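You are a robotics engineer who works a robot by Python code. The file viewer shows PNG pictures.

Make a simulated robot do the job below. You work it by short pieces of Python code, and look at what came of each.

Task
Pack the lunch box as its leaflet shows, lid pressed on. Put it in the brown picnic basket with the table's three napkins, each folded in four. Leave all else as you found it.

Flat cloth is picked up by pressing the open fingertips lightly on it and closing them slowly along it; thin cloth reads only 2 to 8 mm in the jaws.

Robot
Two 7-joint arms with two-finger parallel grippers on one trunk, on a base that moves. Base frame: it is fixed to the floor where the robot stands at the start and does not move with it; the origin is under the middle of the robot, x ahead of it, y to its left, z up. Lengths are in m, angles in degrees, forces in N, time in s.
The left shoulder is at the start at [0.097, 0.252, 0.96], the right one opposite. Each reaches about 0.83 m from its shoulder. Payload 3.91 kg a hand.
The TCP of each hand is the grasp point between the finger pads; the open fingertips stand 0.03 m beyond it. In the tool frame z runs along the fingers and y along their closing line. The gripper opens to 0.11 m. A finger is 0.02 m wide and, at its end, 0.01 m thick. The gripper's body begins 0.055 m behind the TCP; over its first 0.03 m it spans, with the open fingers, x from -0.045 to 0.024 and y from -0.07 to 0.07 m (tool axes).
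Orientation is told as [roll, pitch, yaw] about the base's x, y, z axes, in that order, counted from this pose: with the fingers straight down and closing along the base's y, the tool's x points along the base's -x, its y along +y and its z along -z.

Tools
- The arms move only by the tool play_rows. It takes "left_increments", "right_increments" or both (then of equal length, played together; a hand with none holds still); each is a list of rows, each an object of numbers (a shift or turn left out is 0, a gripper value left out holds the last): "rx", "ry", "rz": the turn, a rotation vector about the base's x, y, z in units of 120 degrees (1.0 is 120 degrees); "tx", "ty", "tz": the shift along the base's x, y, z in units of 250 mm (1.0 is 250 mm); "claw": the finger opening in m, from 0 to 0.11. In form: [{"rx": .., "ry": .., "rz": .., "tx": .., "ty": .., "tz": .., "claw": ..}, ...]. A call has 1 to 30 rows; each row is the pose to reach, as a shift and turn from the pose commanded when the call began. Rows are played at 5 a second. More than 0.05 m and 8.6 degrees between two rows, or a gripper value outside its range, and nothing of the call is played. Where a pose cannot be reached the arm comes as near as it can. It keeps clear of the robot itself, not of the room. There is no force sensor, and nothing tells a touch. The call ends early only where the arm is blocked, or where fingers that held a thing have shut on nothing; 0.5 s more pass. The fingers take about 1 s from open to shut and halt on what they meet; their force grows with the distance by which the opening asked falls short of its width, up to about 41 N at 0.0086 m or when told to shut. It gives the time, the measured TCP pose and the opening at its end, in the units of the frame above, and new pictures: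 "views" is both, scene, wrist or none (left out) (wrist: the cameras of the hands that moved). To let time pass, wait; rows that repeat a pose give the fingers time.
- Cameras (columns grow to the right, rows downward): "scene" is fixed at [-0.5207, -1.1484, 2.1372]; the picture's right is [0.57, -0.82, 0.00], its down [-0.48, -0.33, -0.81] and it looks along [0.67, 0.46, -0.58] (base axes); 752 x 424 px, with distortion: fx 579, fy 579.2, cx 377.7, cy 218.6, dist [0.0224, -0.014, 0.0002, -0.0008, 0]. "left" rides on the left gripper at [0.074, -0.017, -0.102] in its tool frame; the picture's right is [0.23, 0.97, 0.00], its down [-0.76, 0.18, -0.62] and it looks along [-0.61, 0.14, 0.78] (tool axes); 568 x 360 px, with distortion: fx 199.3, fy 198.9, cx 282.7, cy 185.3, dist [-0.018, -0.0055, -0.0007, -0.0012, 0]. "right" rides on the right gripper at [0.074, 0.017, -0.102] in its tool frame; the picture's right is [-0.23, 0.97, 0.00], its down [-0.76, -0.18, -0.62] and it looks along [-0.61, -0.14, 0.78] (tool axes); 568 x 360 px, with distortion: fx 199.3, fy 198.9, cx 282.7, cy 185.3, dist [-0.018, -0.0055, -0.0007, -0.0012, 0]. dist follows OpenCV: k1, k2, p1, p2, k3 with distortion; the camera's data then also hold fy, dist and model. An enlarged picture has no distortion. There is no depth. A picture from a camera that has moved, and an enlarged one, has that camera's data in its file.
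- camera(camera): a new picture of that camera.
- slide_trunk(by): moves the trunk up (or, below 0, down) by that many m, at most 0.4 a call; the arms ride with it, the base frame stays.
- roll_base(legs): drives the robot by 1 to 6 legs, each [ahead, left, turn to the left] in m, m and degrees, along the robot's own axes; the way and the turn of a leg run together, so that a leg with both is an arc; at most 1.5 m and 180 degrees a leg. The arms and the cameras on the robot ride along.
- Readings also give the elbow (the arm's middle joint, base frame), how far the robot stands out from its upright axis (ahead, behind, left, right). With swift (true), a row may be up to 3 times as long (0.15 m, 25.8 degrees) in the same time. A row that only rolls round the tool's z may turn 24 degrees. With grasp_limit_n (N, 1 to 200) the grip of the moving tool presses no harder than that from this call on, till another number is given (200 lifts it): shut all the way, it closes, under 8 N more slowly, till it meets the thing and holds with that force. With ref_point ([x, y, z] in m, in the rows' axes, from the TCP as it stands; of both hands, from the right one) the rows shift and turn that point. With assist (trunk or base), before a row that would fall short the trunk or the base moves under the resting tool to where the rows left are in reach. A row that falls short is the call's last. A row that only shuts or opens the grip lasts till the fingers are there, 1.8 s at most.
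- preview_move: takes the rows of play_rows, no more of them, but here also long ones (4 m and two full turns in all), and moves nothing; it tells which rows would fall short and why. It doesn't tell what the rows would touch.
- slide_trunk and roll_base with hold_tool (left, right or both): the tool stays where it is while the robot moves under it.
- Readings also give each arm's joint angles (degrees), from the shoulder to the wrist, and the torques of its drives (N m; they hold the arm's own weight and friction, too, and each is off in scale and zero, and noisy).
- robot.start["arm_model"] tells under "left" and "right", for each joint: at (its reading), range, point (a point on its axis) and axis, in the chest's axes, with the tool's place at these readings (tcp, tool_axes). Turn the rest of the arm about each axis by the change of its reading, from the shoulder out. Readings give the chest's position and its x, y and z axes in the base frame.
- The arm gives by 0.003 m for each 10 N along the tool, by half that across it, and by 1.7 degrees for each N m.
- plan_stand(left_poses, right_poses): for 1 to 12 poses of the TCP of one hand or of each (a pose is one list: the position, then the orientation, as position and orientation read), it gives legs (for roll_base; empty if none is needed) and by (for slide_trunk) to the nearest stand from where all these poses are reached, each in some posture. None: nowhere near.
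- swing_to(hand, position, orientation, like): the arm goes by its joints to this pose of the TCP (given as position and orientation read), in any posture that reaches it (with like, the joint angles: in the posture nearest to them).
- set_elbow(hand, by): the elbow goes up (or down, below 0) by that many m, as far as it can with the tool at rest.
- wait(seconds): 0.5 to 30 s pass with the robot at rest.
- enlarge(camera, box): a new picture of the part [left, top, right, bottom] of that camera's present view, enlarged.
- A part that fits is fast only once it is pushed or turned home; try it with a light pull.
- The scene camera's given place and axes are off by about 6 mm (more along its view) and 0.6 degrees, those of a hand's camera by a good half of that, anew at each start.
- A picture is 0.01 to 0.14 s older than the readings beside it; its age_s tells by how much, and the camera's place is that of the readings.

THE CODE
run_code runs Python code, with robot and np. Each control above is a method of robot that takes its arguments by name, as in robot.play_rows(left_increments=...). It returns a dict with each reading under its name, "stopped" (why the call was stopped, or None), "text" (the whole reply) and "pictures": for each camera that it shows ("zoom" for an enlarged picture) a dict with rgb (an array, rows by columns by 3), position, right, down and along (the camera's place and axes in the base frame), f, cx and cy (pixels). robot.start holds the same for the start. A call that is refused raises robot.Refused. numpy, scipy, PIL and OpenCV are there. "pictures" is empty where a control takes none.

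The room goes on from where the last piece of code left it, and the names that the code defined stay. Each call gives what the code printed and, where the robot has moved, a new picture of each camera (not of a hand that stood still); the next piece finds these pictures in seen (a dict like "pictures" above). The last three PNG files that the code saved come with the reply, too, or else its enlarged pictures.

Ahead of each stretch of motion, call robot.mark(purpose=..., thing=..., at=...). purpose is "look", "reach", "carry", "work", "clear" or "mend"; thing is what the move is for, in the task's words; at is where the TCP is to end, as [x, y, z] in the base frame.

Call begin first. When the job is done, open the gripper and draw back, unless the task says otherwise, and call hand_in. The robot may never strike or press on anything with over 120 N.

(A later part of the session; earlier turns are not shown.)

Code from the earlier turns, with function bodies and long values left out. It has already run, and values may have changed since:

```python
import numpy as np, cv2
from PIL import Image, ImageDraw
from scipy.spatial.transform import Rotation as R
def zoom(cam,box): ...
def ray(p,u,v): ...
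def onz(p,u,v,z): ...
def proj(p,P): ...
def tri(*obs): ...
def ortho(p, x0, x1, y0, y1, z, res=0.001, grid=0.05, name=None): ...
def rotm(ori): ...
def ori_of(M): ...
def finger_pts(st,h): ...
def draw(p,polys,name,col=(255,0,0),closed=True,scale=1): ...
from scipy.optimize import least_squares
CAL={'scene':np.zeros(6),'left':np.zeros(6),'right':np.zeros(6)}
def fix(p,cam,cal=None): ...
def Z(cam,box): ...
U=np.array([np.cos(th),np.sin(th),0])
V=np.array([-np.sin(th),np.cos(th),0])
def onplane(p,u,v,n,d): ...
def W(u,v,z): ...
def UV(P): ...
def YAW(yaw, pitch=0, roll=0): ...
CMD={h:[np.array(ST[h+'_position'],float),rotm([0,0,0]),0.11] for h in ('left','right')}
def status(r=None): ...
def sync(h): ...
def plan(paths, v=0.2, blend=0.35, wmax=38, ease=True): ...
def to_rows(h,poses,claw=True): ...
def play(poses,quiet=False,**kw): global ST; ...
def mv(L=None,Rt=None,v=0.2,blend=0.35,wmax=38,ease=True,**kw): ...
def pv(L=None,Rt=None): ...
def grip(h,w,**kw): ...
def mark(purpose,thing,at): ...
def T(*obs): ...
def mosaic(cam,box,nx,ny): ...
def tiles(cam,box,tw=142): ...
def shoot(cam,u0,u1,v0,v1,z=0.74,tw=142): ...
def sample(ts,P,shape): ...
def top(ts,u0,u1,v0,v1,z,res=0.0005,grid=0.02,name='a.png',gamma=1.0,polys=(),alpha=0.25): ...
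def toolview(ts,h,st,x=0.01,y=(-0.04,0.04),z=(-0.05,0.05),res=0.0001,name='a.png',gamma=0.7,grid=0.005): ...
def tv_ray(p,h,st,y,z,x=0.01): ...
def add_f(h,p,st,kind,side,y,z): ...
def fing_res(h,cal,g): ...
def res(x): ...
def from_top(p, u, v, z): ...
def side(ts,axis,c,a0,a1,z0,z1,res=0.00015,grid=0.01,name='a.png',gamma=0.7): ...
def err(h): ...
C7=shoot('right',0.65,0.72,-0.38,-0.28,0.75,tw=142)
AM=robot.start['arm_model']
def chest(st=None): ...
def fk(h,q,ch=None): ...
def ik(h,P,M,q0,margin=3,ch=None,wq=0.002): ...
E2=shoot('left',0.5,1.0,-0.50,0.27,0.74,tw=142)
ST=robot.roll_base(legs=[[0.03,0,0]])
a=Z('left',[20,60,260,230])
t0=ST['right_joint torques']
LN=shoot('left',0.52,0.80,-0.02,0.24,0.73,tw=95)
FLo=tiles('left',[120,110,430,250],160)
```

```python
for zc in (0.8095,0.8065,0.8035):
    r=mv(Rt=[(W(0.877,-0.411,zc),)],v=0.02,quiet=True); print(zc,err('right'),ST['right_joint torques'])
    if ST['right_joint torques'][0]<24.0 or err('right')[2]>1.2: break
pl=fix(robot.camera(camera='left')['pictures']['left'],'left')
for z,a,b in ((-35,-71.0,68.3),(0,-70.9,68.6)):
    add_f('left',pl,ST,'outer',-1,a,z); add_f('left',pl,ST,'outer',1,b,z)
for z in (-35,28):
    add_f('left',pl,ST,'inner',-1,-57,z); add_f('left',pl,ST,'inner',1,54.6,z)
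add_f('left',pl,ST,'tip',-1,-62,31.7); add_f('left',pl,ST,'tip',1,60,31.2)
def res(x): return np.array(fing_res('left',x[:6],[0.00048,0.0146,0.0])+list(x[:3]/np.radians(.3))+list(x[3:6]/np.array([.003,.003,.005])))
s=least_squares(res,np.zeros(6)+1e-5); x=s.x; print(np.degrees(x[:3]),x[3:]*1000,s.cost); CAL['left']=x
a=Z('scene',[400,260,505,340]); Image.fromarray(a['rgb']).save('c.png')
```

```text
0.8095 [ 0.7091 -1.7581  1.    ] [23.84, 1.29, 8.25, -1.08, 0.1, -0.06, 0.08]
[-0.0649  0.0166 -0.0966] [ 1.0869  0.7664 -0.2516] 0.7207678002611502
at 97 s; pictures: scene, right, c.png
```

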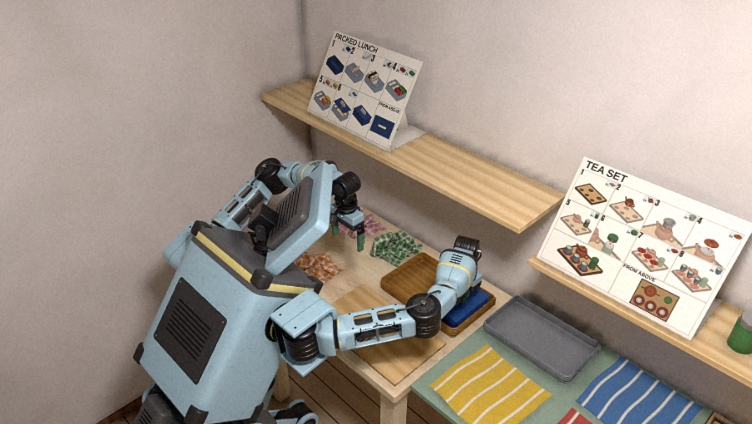

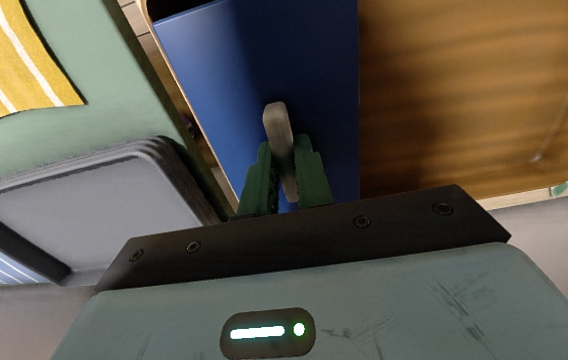

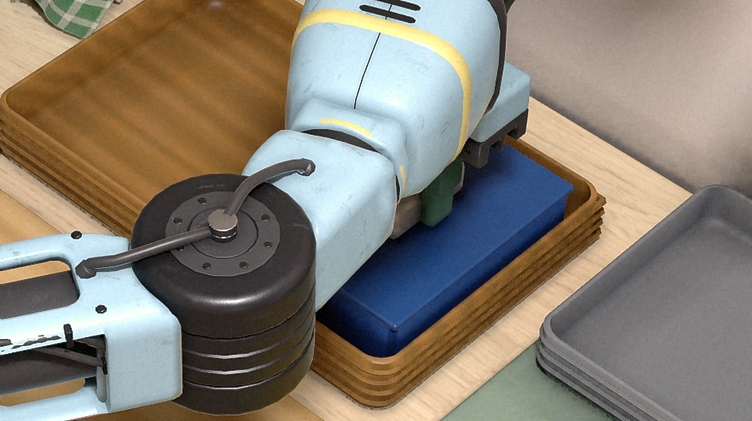

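```python
def best_ik(h,P,M,branch,ch=None):
    rg=np.array(AM[h]['range']); out=[]
    seeds=[[150,30,-70,80,110,-90,a] for a in (-100,0,100)]+[[120,20,-50,80,60,-90,0],[150,30,-70,80,-70,90,0]] if branch==0 else [[-20,135,55,90,110,-80,a] for a in (-100,0,100)]
    for q0 in seeds:
        def f(q):
            p,m,_,_=fk(h,q,ch); mg=np.minimum(q-rg[:,0],rg[:,1]-q)
            return np.r_[(p-P)*300,R.from_matrix(m@M.T).as_rotvec()*60,np.maximum(0,30-mg)*0.01]
        s=least_squares(f,np.array(q0,float),bounds=(rg[:,0],rg[:,1]),max_nfev=40)
        out.append((s.cost,s.x,np.linalg.norm(s.fun[:3])/.3))
    c,q,e=min(out,key=lambda a:a[0]); return np.round(q),round(e,1),np.round(UV(fk(h,q,ch)[2][3]),2)
def TM(yaw,fwd=0,left=0):
    # yaw about the tool's own axis, then lean: fingers point ahead by fwd, to the left by left (table axes)
    lean=R.from_rotvec(np.radians(-fwd)*V+np.radians(left)*U).as_matrix()
    return lean@YAW(yaw)
for nm,h,p,M in [('grasp','right',(0.592,0,0.757),TM(90)),('hang','right',(0.66,-0.045,1.06),TM(90)),('lay','right',(0.78,-0.045,0.9),TM(90)),('end','right',(0.6,-0.045,0.77),TM(90,30)),('basket','right',(0.88,-0.32,0.77),TM(0)),('green','right',(0.89,-0.10,0.757),TM(90,15)),('pink','right',(0.9,0.11,0.757),TM(90,30,20)),
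   ('grasp','left',(0.592,0.19,0.757),TM(-90)),('hang','left',(0.66,0.22,1.06),TM(-90)),('lay','left',(0.78,0.22,0.9),TM(-90)),('end','left',(0.6,0.22,0.77),TM(-90,30)),('f2','left',(0.68,0.22,0.757),TM(0)),('f2e','left',(0.68,-0.04,0.77),TM(0)),('pink','left',(0.89,0.24,0.757),TM(-90)),('green','left',(0.89,0.03,0.757),TM(-90))]:
    print(nm,h,best_ik(h,W(*p),M,0),best_ik(h,W(*p),M,1) if h=='right' else '')
```

```text
grasp right (array([131.,   3., -94., 108.,  91., -85.,  14.]), np.float64(0.0), array([ 0.64, -0.3 ,  0.97])) (array([-57., 147.,  90., 130.,  82., -68.,   7.]), np.float64(89.4), array([ 0.6 , -0.47,  0.93]))
hang right (array([ 161.,    7.,  -81.,   79.,  121., -107.,  -10.]), np.float64(0.0), array([ 0.58, -0.32,  1.14])) (array([-12., 147.,  90., 108., 127., -79., -12.]), np.float64(77.9), array([ 0.53, -0.47,  1.15]))
lay right (array([147.,   4., -96.,  70., 110., -92., -26.]), np.float64(0.0), array([ 0.62, -0.31,  1.07])) (array([-37., 147.,  90., 104., 102., -72., -18.]), np.float64(86.5), array([ 0.59, -0.47,  1.03]))
end right (array([ 142.,    4., -104.,  128.,   68.,  -88.,   36.]), np.float64(0.0), array([ 0.63, -0.31,  1.03])) (array([-59., 147.,  90., 141.,  53., -83.,  14.]), np.float64(67.6), array([ 0.6 , -0.47,  0.92]))
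basket right (array([ 134.,   31., -101.,   64.,   98.,  -85.,   32.]), np.float64(0.0), array([ 0.61, -0.46,  0.98])) (array([-52., 147.,  90.,  67.,  90., -89.,  34.]), np.float64(4.9), array([ 0.6 , -0.47,  0.96]))
green right (array([124.,   8., -86.,  63.,  72., -83., -35.]), np.float64(0.0), array([ 0.64, -0.33,  0.94])) (array([-56., 147.,  90.,  95.,  71., -63., -26.]), np.float64(76.5), array([ 0.6 , -0.47,  0.94]))
pink right (array([122., -16., -90.,  42.,  68., -55., -27.]), np.float64(0.0), array([ 0.62, -0.19,  0.93])) (array([-64., 147.,  90., 104.,  50., -33.,  -8.]), np.float64(191.3), array([ 0.59, -0.47,  0.9 ]))
grasp left (array([ 137.,   64., -103.,  139.,   89.,  -84.,  -15.]), np.float64(0.0), array([0.48, 0.48, 0.98])) 
hang left (array([ 168.,   52.,  -90.,  100.,  122., -115.,  -34.]), np.float64(0.0), array([0.49, 0.43, 1.11])) 
lay left (array([149.,  47., -98.,  92., -76.,  97., 135.]), np.float64(0.0), array([0.54, 0.41, 1.04])) 
end left (array([ 150.,   74., -118.,  144., -112.,   73.,  163.]), np.float64(33.2), array([0.43, 0.5 , 0.99])) 
f2 left (array([ 134.,   61., -100.,  120.,  -89.,   85., -121.]), np.float64(0.0), array([0.5 , 0.47, 0.97])) 
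f2e left (array([133.,  18., -95., 105.,  94., -85.,  87.]), np.float64(0.0), array([0.63, 0.26, 0.98])) 
pink left (array([131.,  34., -99.,  61.,  96., -85., -63.]), np.float64(0.0), array([0.6 , 0.35, 0.97])) 
green left (array([131.,   9., -99.,  51.,  97., -85., -48.]), np.float64(0.0), array([0.64, 0.21, 0.97]))
at 97 s; pictures: none, as the robot has not moved
```

```python
mark('clear','lunch box',W(0.62,-0.42,0.88))
r=grip('right',0.035,quiet=True); print(ST['right_grip_width'])
Lp=[(W(0.66,-0.05,0.98),TM(-15),0.09),(W(0.61,0.19,0.85),TM(-90),0.045)]
Rp=[(W(0.872,-0.411,0.87),TM(0)),(W(0.62,-0.42,0.88),TM(75))]
t=pv(L=Lp,Rt=Rp)
if 'short' not in t['text']:
    mark('reach','orange napkin',W(0.60,0.19,0.757))
    r=mv(L=Lp,Rt=Rp,v=[0.12,0.2],blend=0.2)
    N1=shoot('left',0.52,0.78,-0.03,0.24,0.73,tw=142)
    top(N1,0.50,0.80,-0.04,0.26,0.73,res=0.0003,grid=0.02,name='c.png',alpha=0.15);print(UV(N1[0]['position']))
```

```text
0.0348
every row is in reach
left uvz [0.61   0.1901 0.85  ] ori [0.1, 0.0, -100.2] w 0.0441 err mm [-0.   0.1  0. ] q [130.3, 61.5, -75.8, 132.9, 102.0, -101.1, -17.0] elb [0.495  0.4691 0.975 ]
right uvz [ 0.6202 -0.4202  0.88  ] ori [-0.1, 0.2, 65.1] w 0.0348 err mm [ 0.2 -0.2  0. ] q [-34.8, 103.9, 92.3, 124.8, 104.4, -103.3, -25.1] elb [ 0.4063 -0.6291  0.9929]
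t 101.6 stopped None base [0.1977, -0.0932, -10.3] chest [0.2763, -0.1101, 0.9717]
[0.594  0.2629 0.953 ]
at 102 s; pictures: scene, right, left, c.png
```

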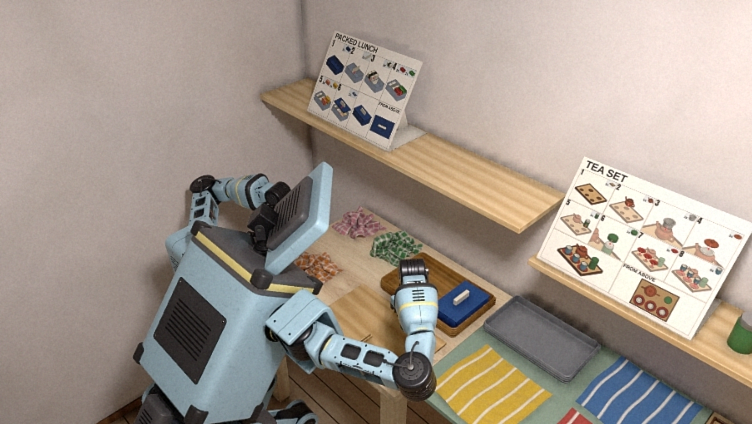

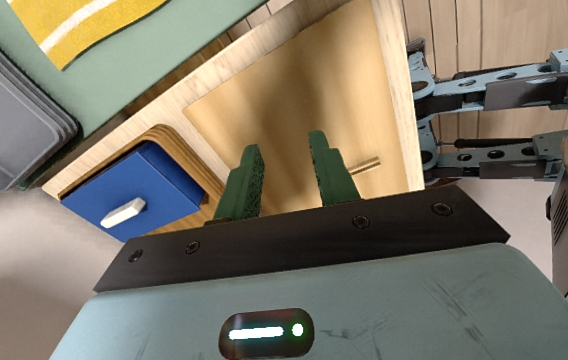

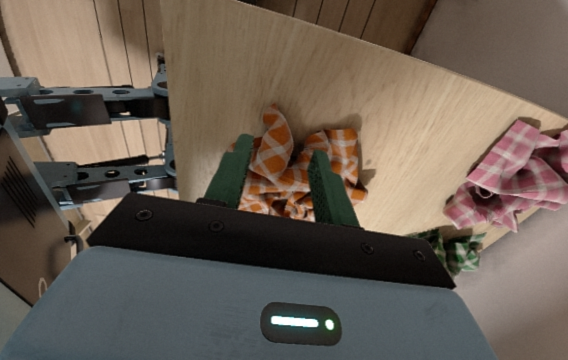

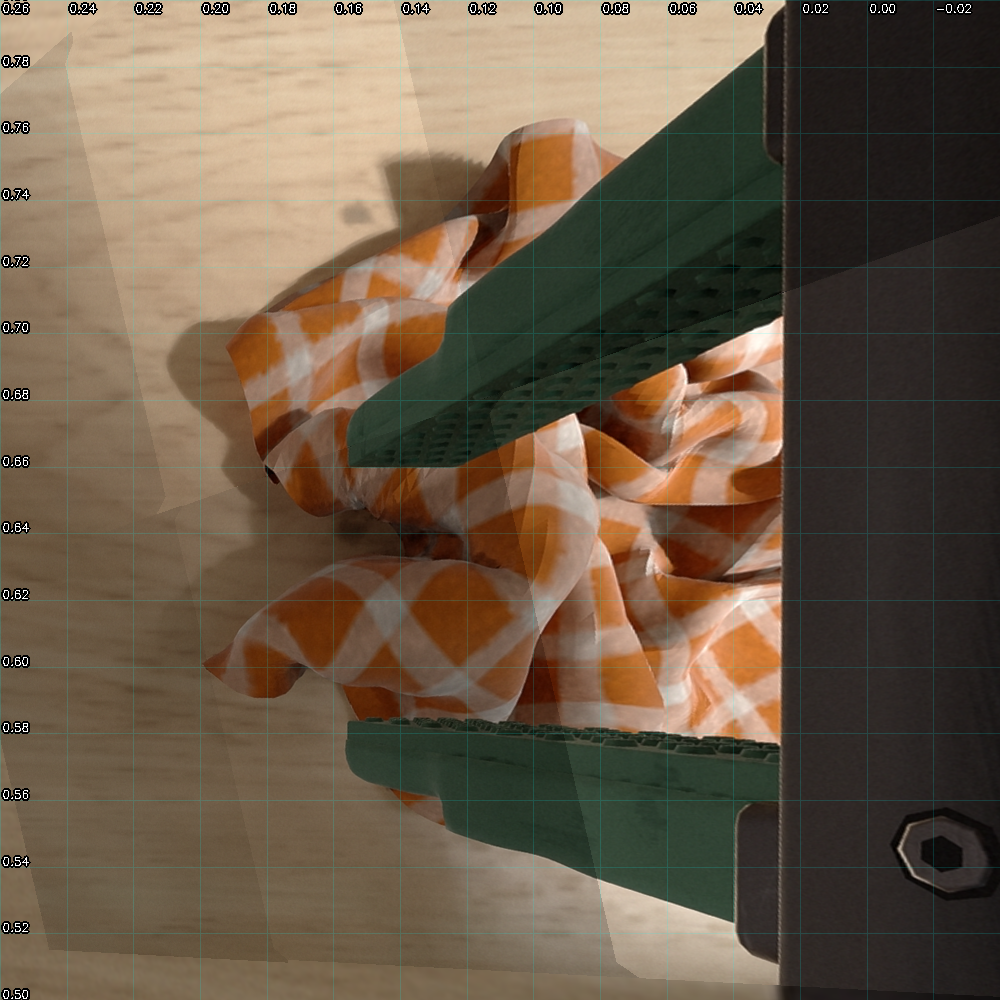

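```python
tgt=W(0.60,0.005,0.85); Mt=TM(115)
q,e,el=best_ik('right',tgt,Mt,0); print(q,e,el)
qa=np.array(ST['right_joint angles'])
for s_ in np.linspace(0,1,9):
    P,M,pts,_=fk('right',qa+(q-qa)*s_); print(np.round(UV(P),2),np.round(UV(pts[3]),2),np.round(UV(pts[5]),2))
a=Z('left',[245,95,315,150])
```

```text
[143.   3. -89. 104. 105. -88. -14.] 0.0 [ 0.63 -0.3   1.05]
[ 0.62 -0.42  0.88] [ 0.41 -0.63  0.99] [ 0.62 -0.42  1.07]
[ 0.6  -0.49  0.87] [ 0.34 -0.64  0.97] [ 0.6  -0.5   1.06]
[ 0.59 -0.51  0.84] [ 0.3  -0.64  0.91] [ 0.58 -0.56  1.02]
[ 0.61 -0.47  0.8 ] [ 0.32 -0.62  0.83] [ 0.59 -0.57  0.96]
[ 0.66 -0.37  0.79] [ 0.39 -0.58  0.78] [ 0.65 -0.51  0.92]
[ 0.68 -0.24  0.83] [ 0.49 -0.52  0.77] [ 0.71 -0.39  0.94]
[ 0.66 -0.11  0.87] [ 0.58 -0.45  0.83] [ 0.72 -0.24  1.  ]
[ 0.62 -0.02  0.88] [ 0.63 -0.38  0.93] [ 0.67 -0.1   1.05]
[0.6  0.01 0.85] [ 0.63 -0.3   1.05] [0.6  0.01 1.04]
at 102 s; pictures: 432_zoom.png
```

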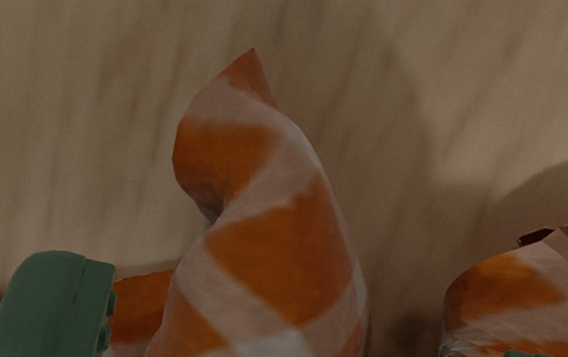

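```python
for p in [(0.60,-0.30,0.92),(0.60,-0.2,0.95)]:
    q,e1,e2=ik('right',W(*p),TM(90),np.array([155,60,-85,125,104,-103,-25.])); print(p,q,e1,e2)
    for s_ in np.linspace(0,1,9):
        P,M,pts,_=fk('right',qa+(q-qa)*s_); print(np.round(UV(P),2),np.round(UV(pts[3]),2),np.round(UV(pts[5]),2))
```

```text
(0.6, -0.3, 0.92) [ 151.9314   57.8527  -86.4468  128.8434  115.2335 -100.1386  -16.7189] 0.0012856878094736758 0.00029479870689714773
[ 0.62 -0.42  0.88] [ 0.41 -0.63  0.99] [ 0.62 -0.42  1.07]
[ 0.6  -0.45  0.89] [ 0.37 -0.64  1.  ] [ 0.6  -0.45  1.08]
[ 0.59 -0.47  0.89] [ 0.34 -0.64  0.98] [ 0.58 -0.48  1.07]
[ 0.58 -0.46  0.88] [ 0.33 -0.65  0.95] [ 0.58 -0.5   1.06]
[ 0.59 -0.43  0.87] [ 0.35 -0.64  0.92] [ 0.58 -0.49  1.05]
[ 0.6  -0.39  0.87] [ 0.39 -0.63  0.91] [ 0.6  -0.45  1.05]
[ 0.6  -0.34  0.89] [ 0.44 -0.62  0.93] [ 0.61 -0.4   1.07]
[ 0.6  -0.31  0.9 ] [ 0.48 -0.6   0.97] [ 0.61 -0.35  1.09]
[ 0.6  -0.3   0.92] [ 0.49 -0.58  1.04] [ 0.6  -0.3   1.11]
(0.6, -0.2, 0.95) [155.0691  38.935  -84.9927 121.9771 119.7965 -96.9016  -4.562 ] 0.0029222764349460906 0.0008316991924279207
[ 0.62 -0.42  0.88] [ 0.41 -0.63  0.99] [ 0.62 -0.42  1.07]
[ 0.6  -0.46  0.89] [ 0.36 -0.64  0.99] [ 0.6  -0.47  1.08]
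[ 0.59 -0.48  0.88] [ 0.32 -0.65  0.96] [ 0.58 -0.51  1.07]
[ 0.59 -0.46  0.87] [ 0.33 -0.64  0.91] [ 0.58 -0.52  1.05]
[ 0.61 -0.4   0.87] [ 0.37 -0.63  0.87] [ 0.6  -0.5   1.03]
[ 0.62 -0.34  0.89] [ 0.44 -0.61  0.87] [ 0.63 -0.44  1.05]
[ 0.62 -0.27  0.92] [ 0.5  -0.58  0.91] [ 0.64 -0.36  1.08]
[ 0.61 -0.22  0.94] [ 0.55 -0.54  0.99] [ 0.63 -0.27  1.12]
[ 0.6  -0.2   0.95] [ 0.55 -0.5   1.09] [ 0.6  -0.2   1.14]
at 102 s; pictures: none, as the robot has not moved
```

```python
mark('reach','orange napkin',W(0.60,0.005,0.757))
ST=robot.swing_to(hand='right',position=[float(a) for a in W(0.60,-0.28,0.92)],orientation=[float(a) for a in ori_of(TM(90))],like=[152,54,-86,128,115,-99,-14])
sync('right'); status()
Rp=[(W(0.60,0.005,0.83),TM(115),0.036)]
t=pv(Rt=Rp)
if 'short' not in t['text']:
    r=mv(Rt=Rp,v=0.22)
    N2=shoot('right',0.52,0.78,-0.03,0.24,0.73,tw=142)
    top(N2,0.50,0.80,-0.04,0.26,0.726,res=0.0003,grid=0.02,name='c.png',alpha=0.15);print(UV(N2[0]['position']))
```

```text
left uvz [0.6102 0.19   0.85  ] ori [0.1, 0.0, -100.1] w 0.0441 err mm [0.2 0.  0. ] q [130.5, 61.5, -75.8, 132.9, 102.1, -101.1, -17.0] elb [0.495  0.4691 0.975 ]
right uvz [ 0.6003 -0.2801  0.9203] ori [0.0, -0.2, 79.8] w 0.0348 err mm [0. 0. 0.] q [148.9, 54.3, -82.7, 128.5, 115.0, -100.6, -12.7] elb [ 0.5059 -0.5668  1.0411]
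t 109.2 stopped None base [0.1977, -0.0932, -10.3] chest [0.2764, -0.1102, 0.9714]
every row is in reach
left uvz [0.6101 0.1899 0.8501] ori [0.1, 0.0, -100.1] w 0.0441 err mm [ 0.1 -0.1  0.1] q [130.7, 61.4, -75.7, 132.9, 102.3, -101.2, -16.9] elb [0.4951 0.4689 0.9741]
right uvz [0.5994 0.0056 0.8304] ori [0.2, 0.4, 105.3] w 0.0348 err mm [-0.6  0.6  0.4] q [139.4, 2.6, -89.3, 104.8, 101.4, -88.7, -13.6] elb [ 0.6326 -0.2996  1.0229]
t 111.2 stopped None base [0.1977, -0.0933, -10.3] chest [0.2767, -0.1102, 0.9699]
[ 0.6173 -0.064   0.9302]
at 111 s; pictures: scene, right, c.png
```

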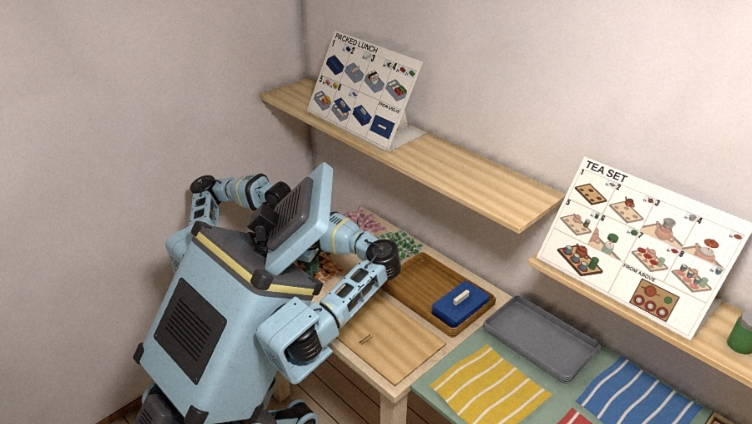

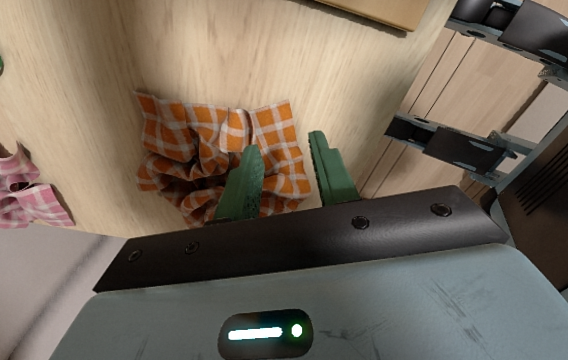

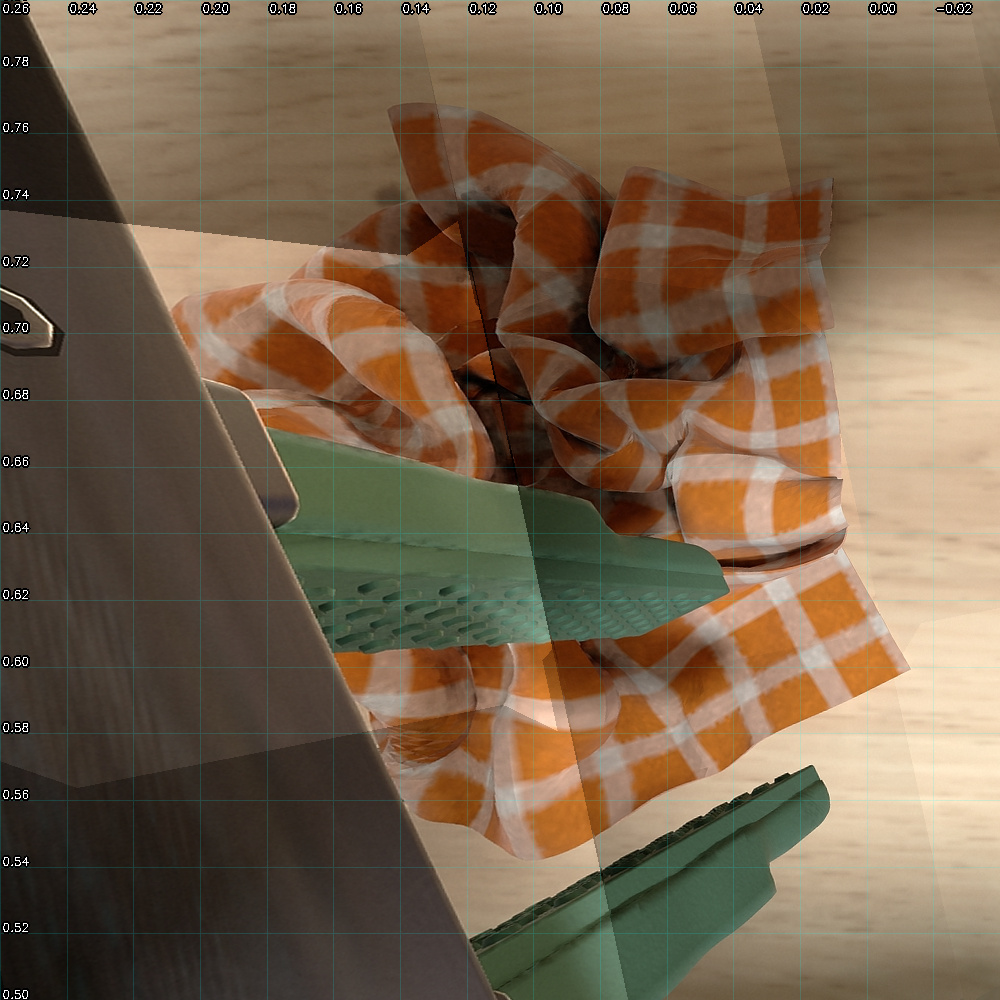

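```python
def cuv(h): return UV(CMD[h][0])
gR=np.array([0.5995,-0.0125])+0.013*np.array([-0.45,0.89])+0.019*np.array([0.88,0.48]); gL=np.array([0.605,0.184]); print(gR)
r=mv(L=[(W(*gL,0.785),TM(-90),0.04),(W(*gL,0.764),),(W(*gL,0.755),)],Rt=[(W(*gR,0.78),TM(117),0.028),(W(*gR,0.764),),(W(*gR,0.755),)],v=[0.14,0.06,0.025],grasp_limit_n=200)
a=Z('left',[200,90,370,220]);b=Z('right',[200,90,370,220])
```

```text
[0.6104 0.0082]
left uvz [0.6051 0.1839 0.7549] ori [0.0, -0.1, -100.1] w 0.0403 err mm [ 0.1 -0.1 -0.1] q [119.5, 62.2, -83.8, 135.8, 86.3, -91.8, -16.3] elb [0.4907 0.4704 0.9362]
right uvz [0.6102 0.0089 0.7585] ori [-0.4, 0.2, 107.1] w 0.0281 err mm [-0.1  0.7  3.5] q [132.8, 2.0, -96.3, 103.9, 92.8, -83.0, -16.0] elb [ 0.6382 -0.2967  0.9849]
t 112.9 stopped None base [0.1977, -0.0932, -10.3] chest [0.2762, -0.1097, 0.9724]
at 113 s; pictures: scene, right, left, 448_zoom.png, 449_zoom.png
```

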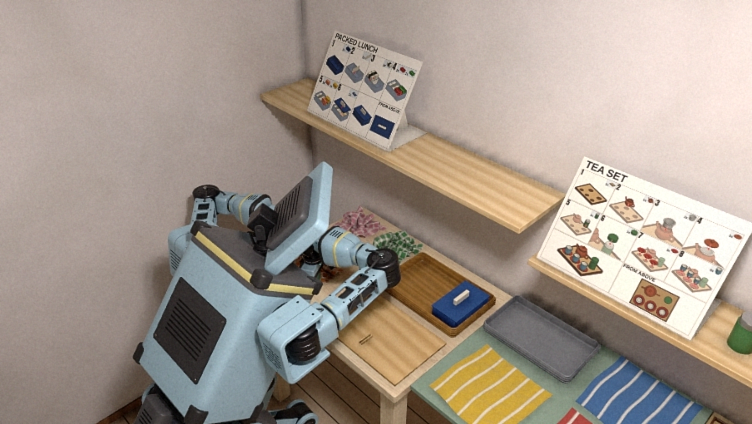

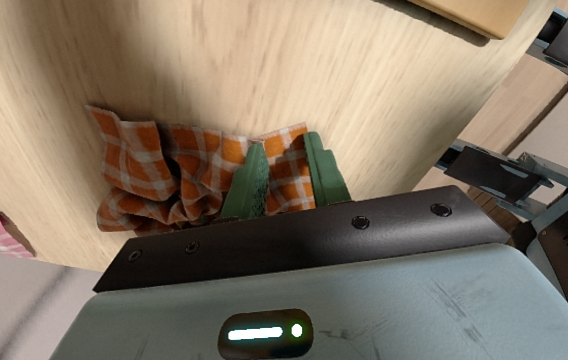

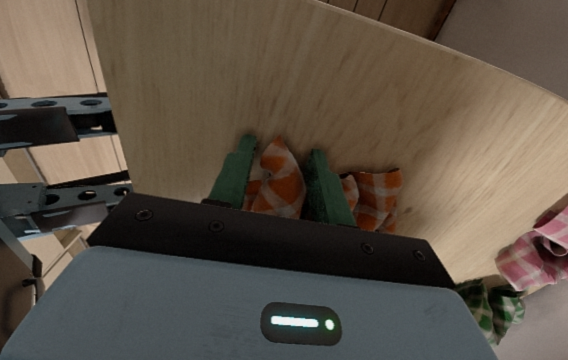

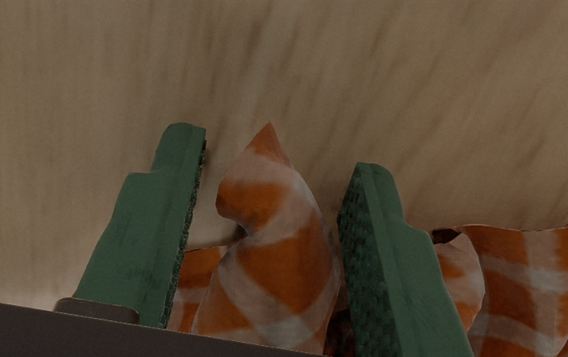

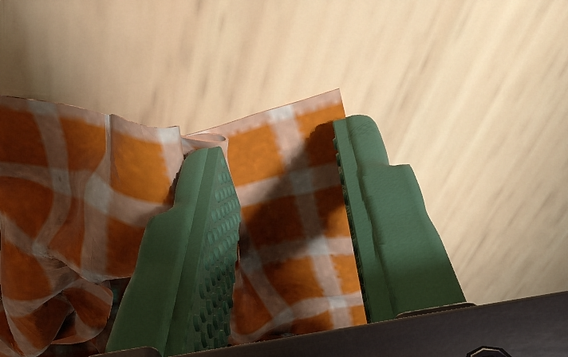

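```python
def pinch(zs,step=0.005,**kw):
    # zs: {hand: z to hold}
    n=int(np.ceil(max(CMD[h][2] for h in zs)/step)); poses={}
    for h,z in zs.items():
        P=CMD[h][0].copy(); P[2]=z; w0=CMD[h][2]
        ws=[max(0.0,w0-step*(i+1)) for i in range(n)]; ws=[w if w>=0.006 else 0.0 for w in ws]
        poses[h]=[(P,CMD[h][1],w) for w in ws]
    while len(poses[h])>1 and all(p[-2][2]==0 for p in poses.values()):
        for p in poses.values(): p.pop()
    r=play(poses,quiet=True,**kw); print('pinch',{h:(ST[h+'_grip_width'],np.round(err(h),1)) for h in zs},ST['clock'])
pinch({'left':0.7535,'right':0.757})
a=Z('left',[220,90,350,220]);b=Z('right',[220,90,350,220])
```

```text
pinch {'left': (0.0023, array([-0.1,  0.1,  0.1])), 'right': (0.0, array([-0.6, -0.1,  0. ]))} 129.2
at 129 s; pictures: scene, right, left, 452_zoom.png, 453_zoom.png
```

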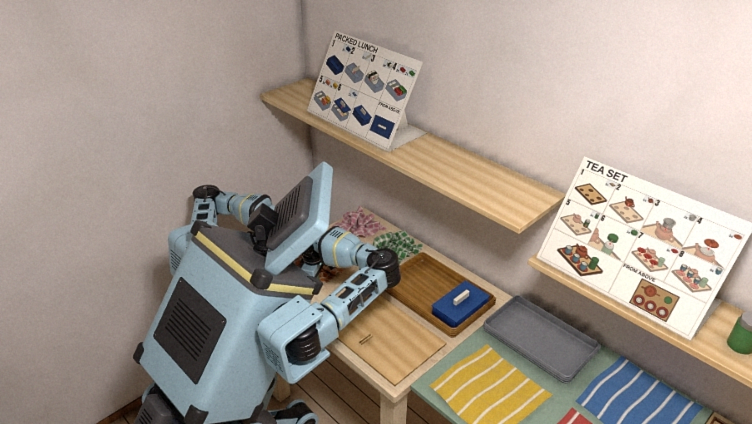

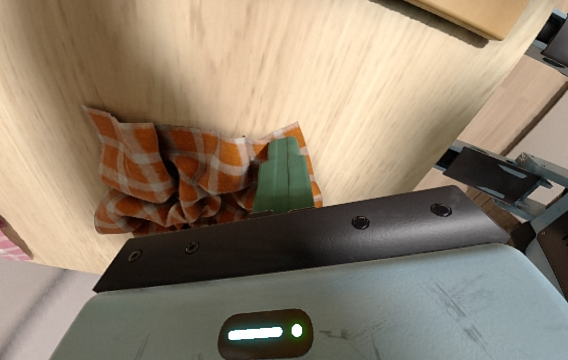

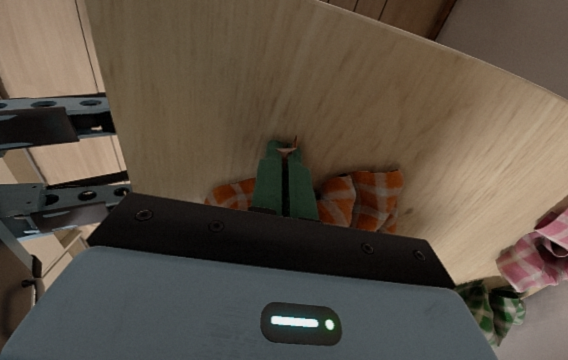

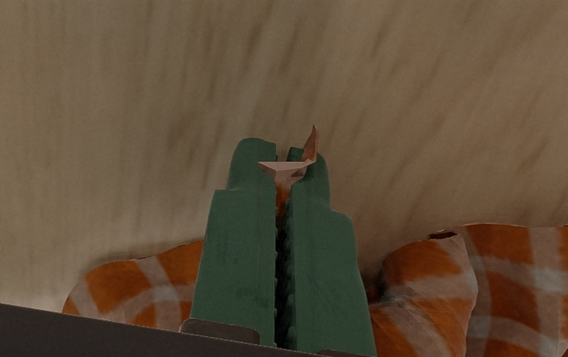

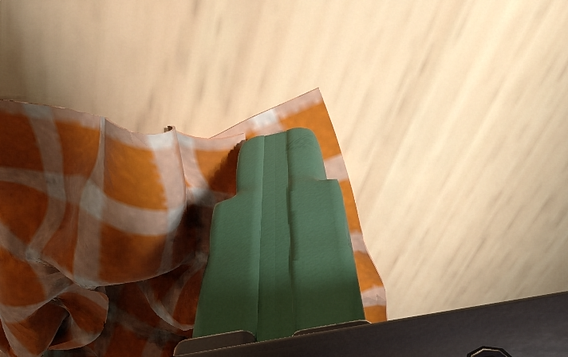

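```python
mark('mend','orange napkin',W(*gR,0.752))
gR=gR-0.004*np.array([0.88,0.48])
r=mv(Rt=[(W(*cuv('right')[:2],0.759),None,0.028),(W(*gR,0.757),),(W(*gR,0.751),)],v=0.02,quiet=True); print(err('right'),ST['right_grip_width'],ST['clock'])
N2=shoot('right',0.56,0.68,-0.03,0.08,0.73,tw=142)
top(N2,0.55,0.69,-0.04,0.10,0.723,res=0.0002,grid=0.01,name='c.png',alpha=0.15);
b=Z('right',[220,90,350,220]); Image.fromarray(b['rgb']).save('b.png')
```

```text
[-0.4774 -0.2836  0.    ] 0.0284 130.9
at 131 s; pictures: scene, right, c.png, b.png
```

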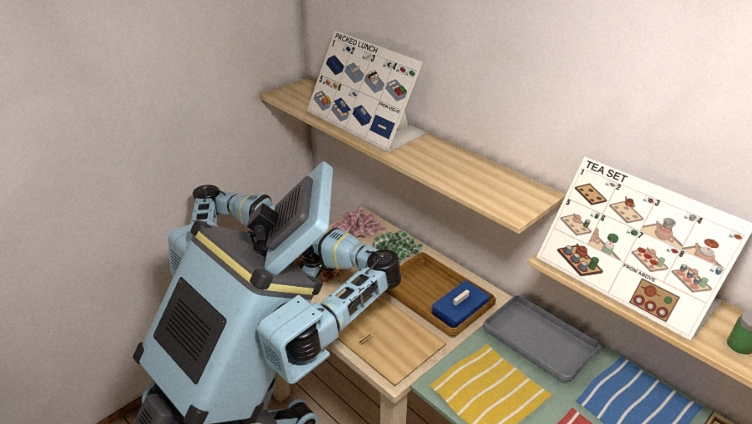

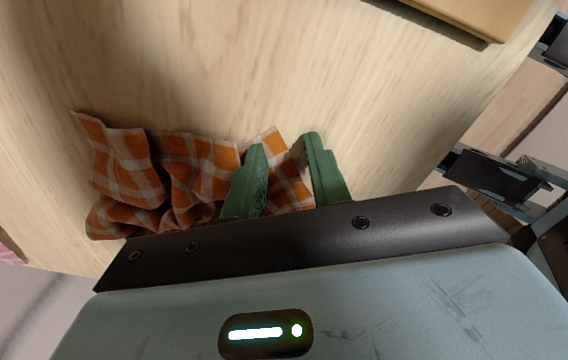

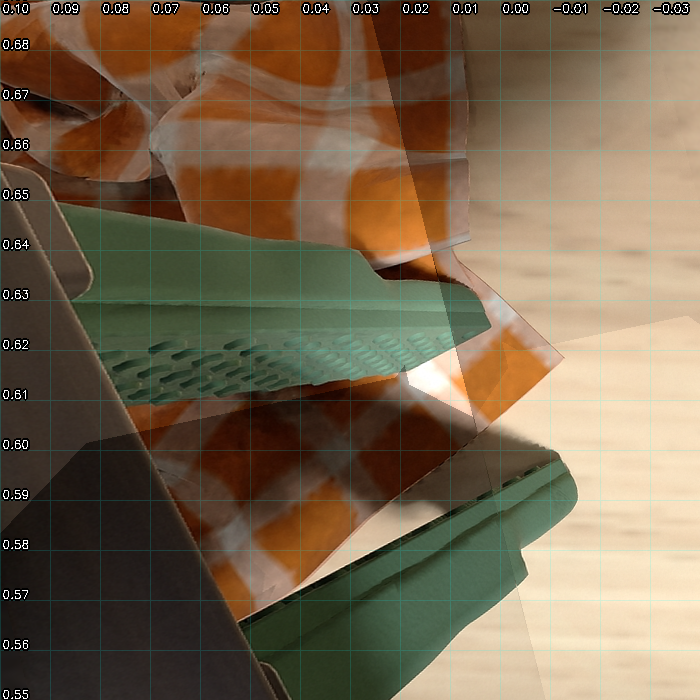

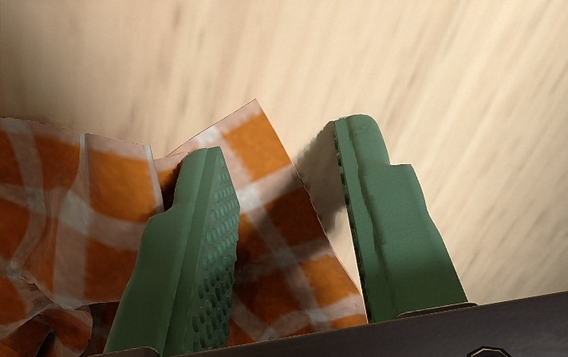

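```python
gR=gR+0.005*np.array([0.88,0.48])
r=mv(Rt=[(W(*gR,0.7515),),(W(*gR,0.747),)],v=0.02,quiet=True); print(err('right'),ST['right_grip_width'],ST['clock'],ST['right_joint torques'])
b=Z('right',[220,90,350,220])
```

```text
[-1.0074  0.1312  3.1   ] 0.0284 131.9 [15.92, 0.09, 6.3, -1.07, 0.06, 0.2, 0.17]
at 132 s; pictures: scene, right, 464_zoom.png
```

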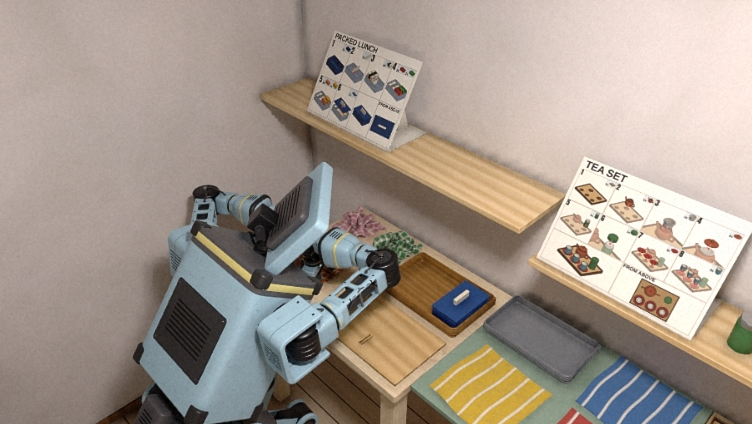

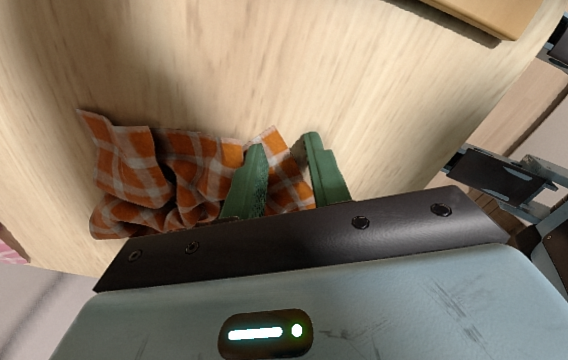

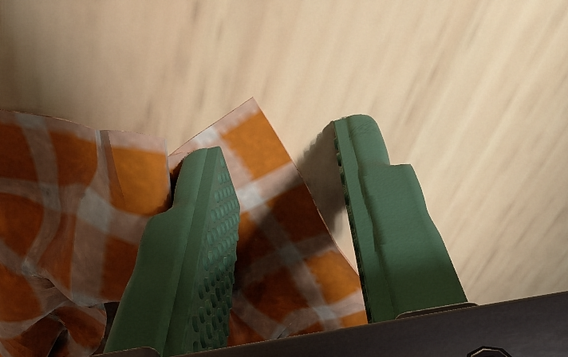

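```python
def pinch(zs,step=0.006,sink=0.0002,**kw):
    n=int(np.ceil(max(CMD[h][2] for h in zs)/step)); poses={}
    for h,z in zs.items():
        P=CMD[h][0].copy(); P[2]=z; w0=CMD[h][2]
        ws=[w0*(1-(i+1)/n) for i in range(n)]
        poses[h]=[(P+np.array([0,0,sink*(n-1-i)]),CMD[h][1],w) for i,w in enumerate(ws)]
    t0=ST['clock']; r=play(poses,quiet=True,**kw); print('pinch',{h:(ST[h+'_grip_width'],np.round(err(h),1)) for h in zs},round(ST['clock']-t0,1),'s')
pinch({'right':0.7475})
b=Z('right',[220,90,350,220])
```

```text
pinch {'right': (0.0, array([-0.4,  0.7,  3. ]))} 2.0 s
at 134 s; pictures: scene, right, 467_zoom.png
```

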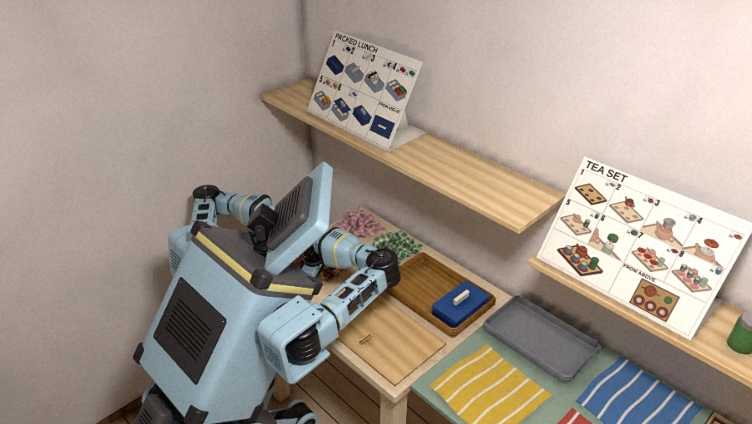

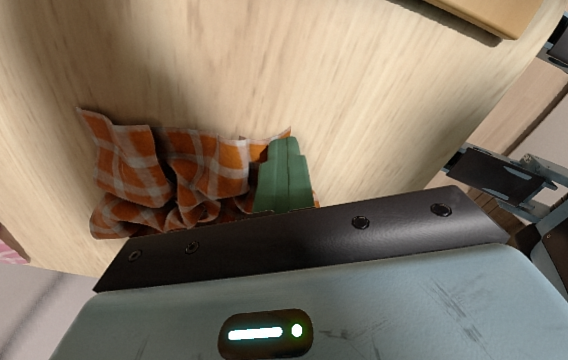

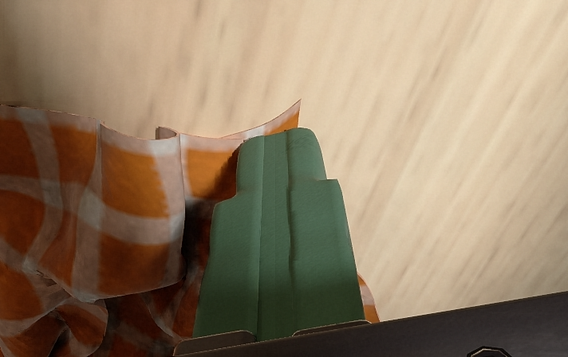

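```python
r=mv(Rt=[(W(*gR,0.762),),(W(gR[0],gR[1]+0.005,0.778),TM(105),0.034)],v=[0.05,0.06],quiet=True)
N2=shoot('right',0.54,0.68,-0.03,0.10,0.73,tw=142)
top(N2,0.53,0.69,-0.04,0.12,0.721,res=0.0002,grid=0.01,name='c.png',alpha=0.15);print(UV(N2[0]['position']))
```

```text
[ 0.6162 -0.0579  0.8787]
at 135 s; pictures: scene, right, c.png
```

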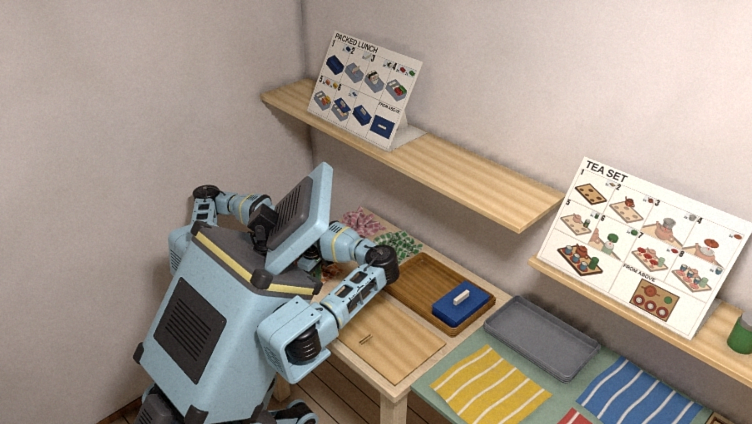

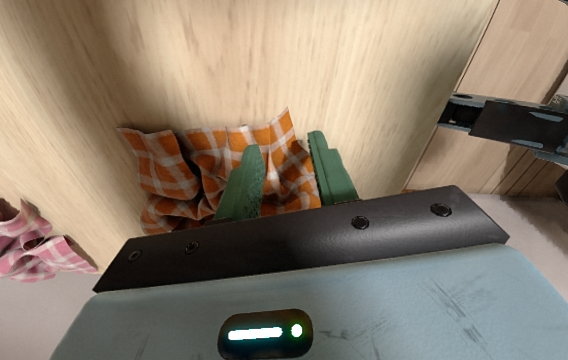

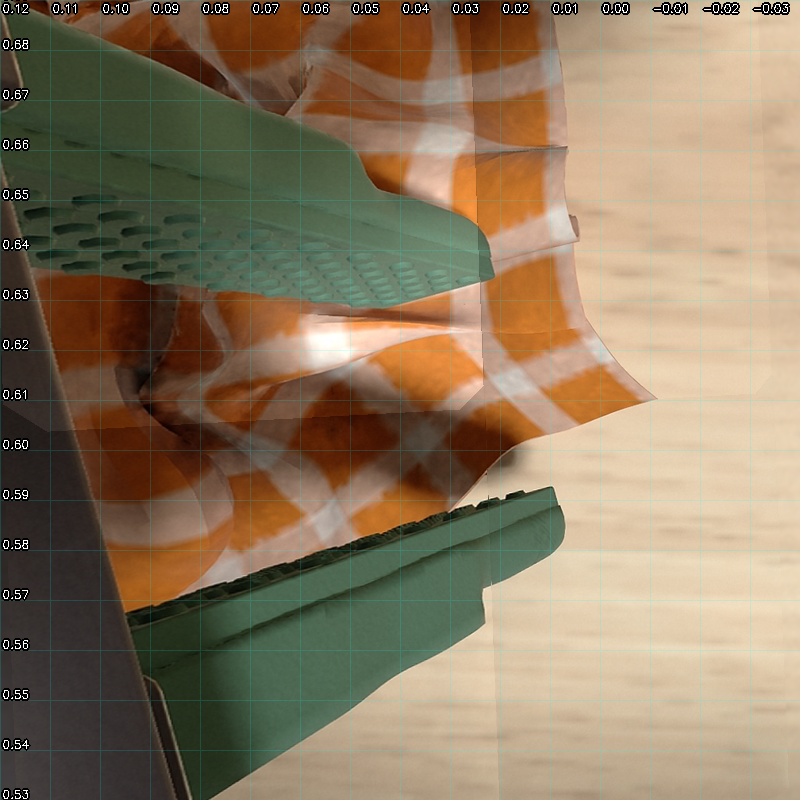

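```python
gR=np.array([0.616,0.024])
r=mv(Rt=[(W(*gR,0.760),TM(100),0.029),(W(*gR,0.748),)],v=[0.06,0.025],quiet=True,blend=0.1); print(err('right'),ST['right_grip_width'])
a=Z('right',[220,90,350,220])
if ST['right_position'][2]<0.754:
    pinch({'right':0.7485})
b=Z('right',[220,90,350,220])
```

```text
[0.2115 0.4758 3.4   ] 0.0273
pinch {'right': (0.0067, array([0.1, 0.4, 3.5]))} 6.5 s
at 143 s; pictures: scene, right, 477_zoom.png, 479_zoom.png
```

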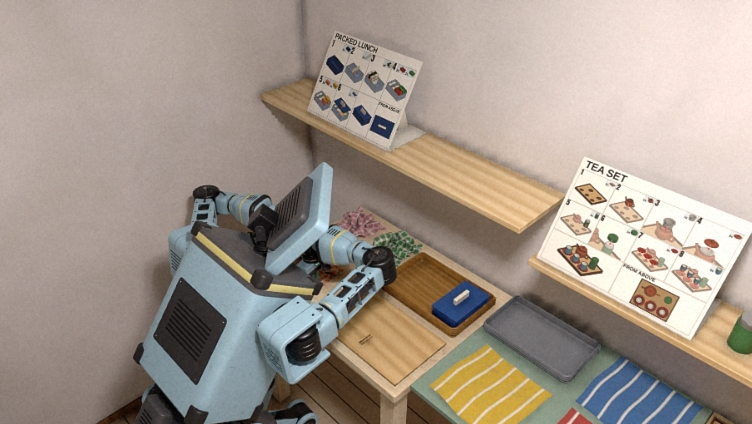

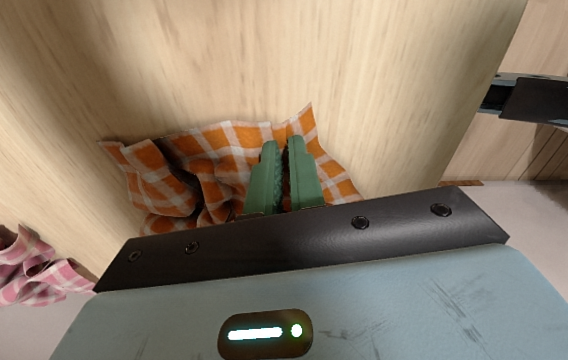

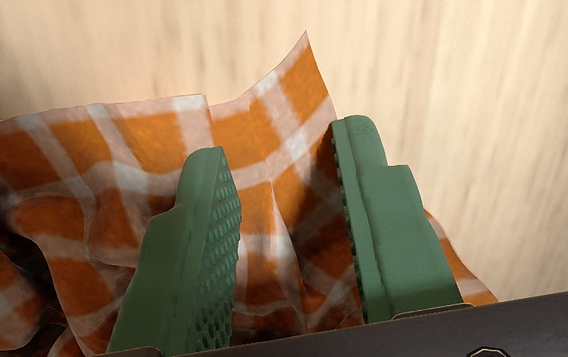

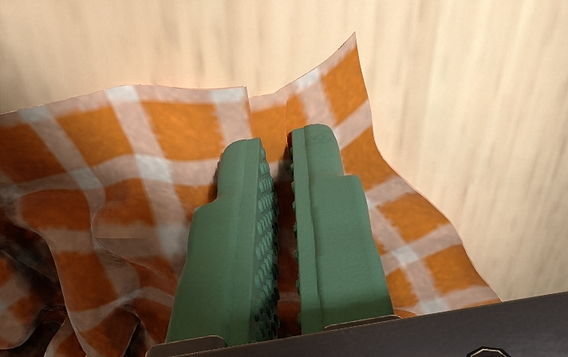

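```python
mark('work','orange napkin',W(0.66,0.0,1.05))
r=mv(L=[(W(0.606,0.185,0.77),),(W(0.615,0.19,0.82),)],Rt=[(W(0.616,0.023,0.768),),(W(0.623,0.015,0.82),TM(90))],v=[0.04,0.08])
a=Z('left',[150,60,420,240]);b=Z('right',[150,60,420,240])
```

```text
left uvz [0.6145 0.1905 0.8201] ori [0.0, 0.0, -100.1] w 0.0023 err mm [-0.5  0.5  0.1] q [126.3, 61.8, -77.6, 133.3, 97.0, -98.5, -17.9] elb [0.4938 0.4699 0.9609]
right uvz [0.6224 0.0152 0.8201] ori [0.0, 0.2, 80.2] w 0.0017 err mm [-0.6  0.2  0.1] q [139.0, 1.3, -91.9, 99.6, 100.8, -86.8, 7.2] elb [ 0.6323 -0.2927  1.0231]
t 145.3 stopped None base [0.1977, -0.0932, -10.3] chest [0.2763, -0.11, 0.9718]
at 145 s; pictures: scene, right, left, 482_zoom.png, 483_zoom.png
```

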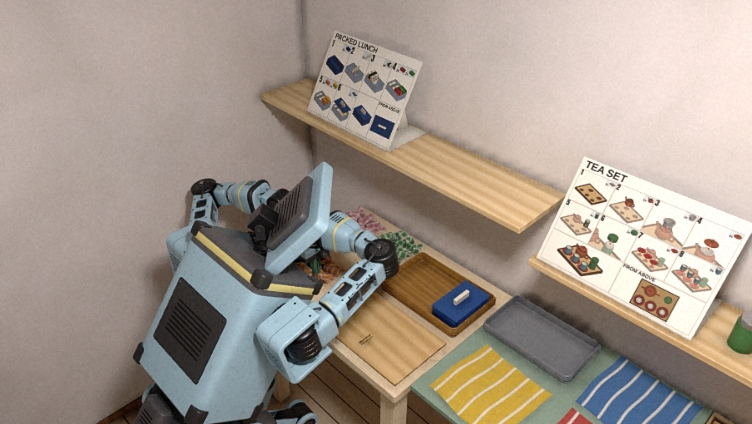

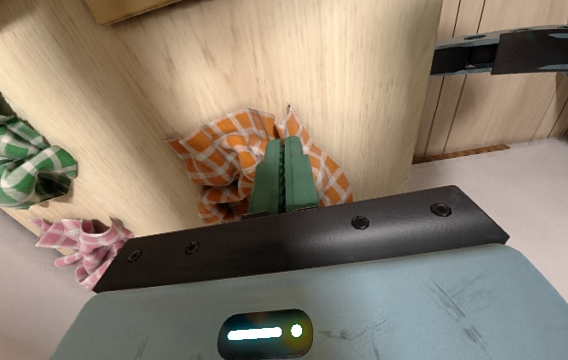

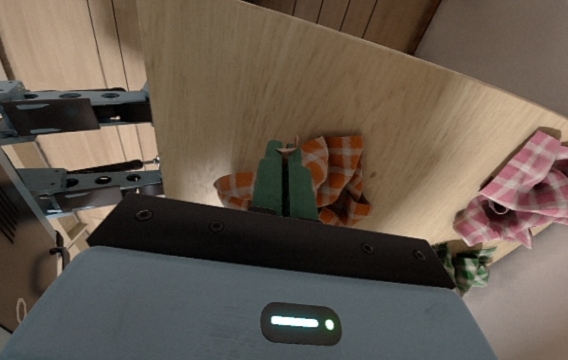

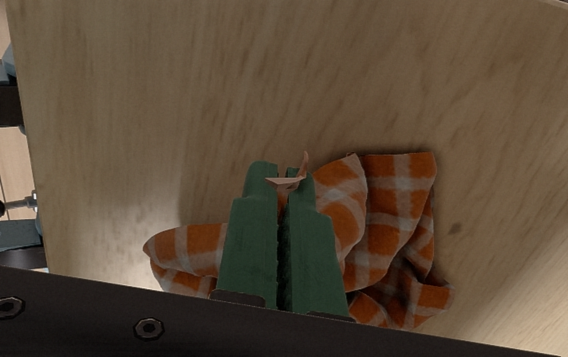

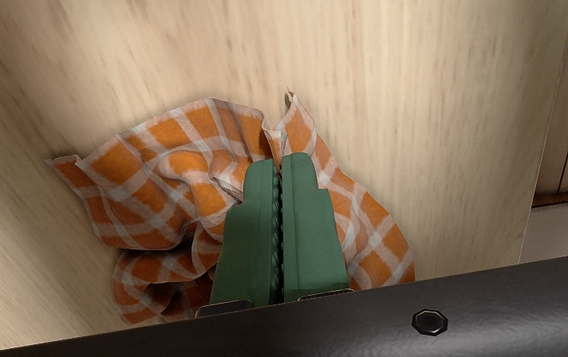

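```python
Lp=[(W(0.66,0.205,0.93),),(W(0.695,0.21,1.04),)]; Rp=[(W(0.667,0.005,0.93),),(W(0.702,0.0,1.035),)]
t=pv(L=Lp,Rt=Rp)
if 'short' not in t['text']:
    r=mv(L=Lp,Rt=Rp,v=0.12)
    c=Z('scene',[270,150,410,290]);a=Z('left',[150,60,420,240]);b=Z('right',[150,60,420,240])
```

```text
every row is in reach
left uvz [0.6953 0.2106 1.0401] ori [0.2, 0.3, -100.1] w 0.0023 err mm [0.3 0.6 0.1] q [158.9, 48.2, -84.4, 96.4, 115.4, -115.3, -34.8] elb [0.5182 0.4183 1.0879]
right uvz [0.7017 0.0005 1.034 ] ori [0.0, 0.1, 80.1] w 0.0017 err mm [-0.3  0.5 -1. ] q [155.3, -2.7, -79.6, 65.8, 112.4, -108.4, -15.8] elb [ 0.5967 -0.2694  1.1169]
t 148.7 stopped None base [0.1977, -0.0932, -10.3] chest [0.2763, -0.1099, 0.9718]
at 149 s; pictures: scene, right, left, 487_zoom.png, 488_zoom.png, 489_zoom.png
```

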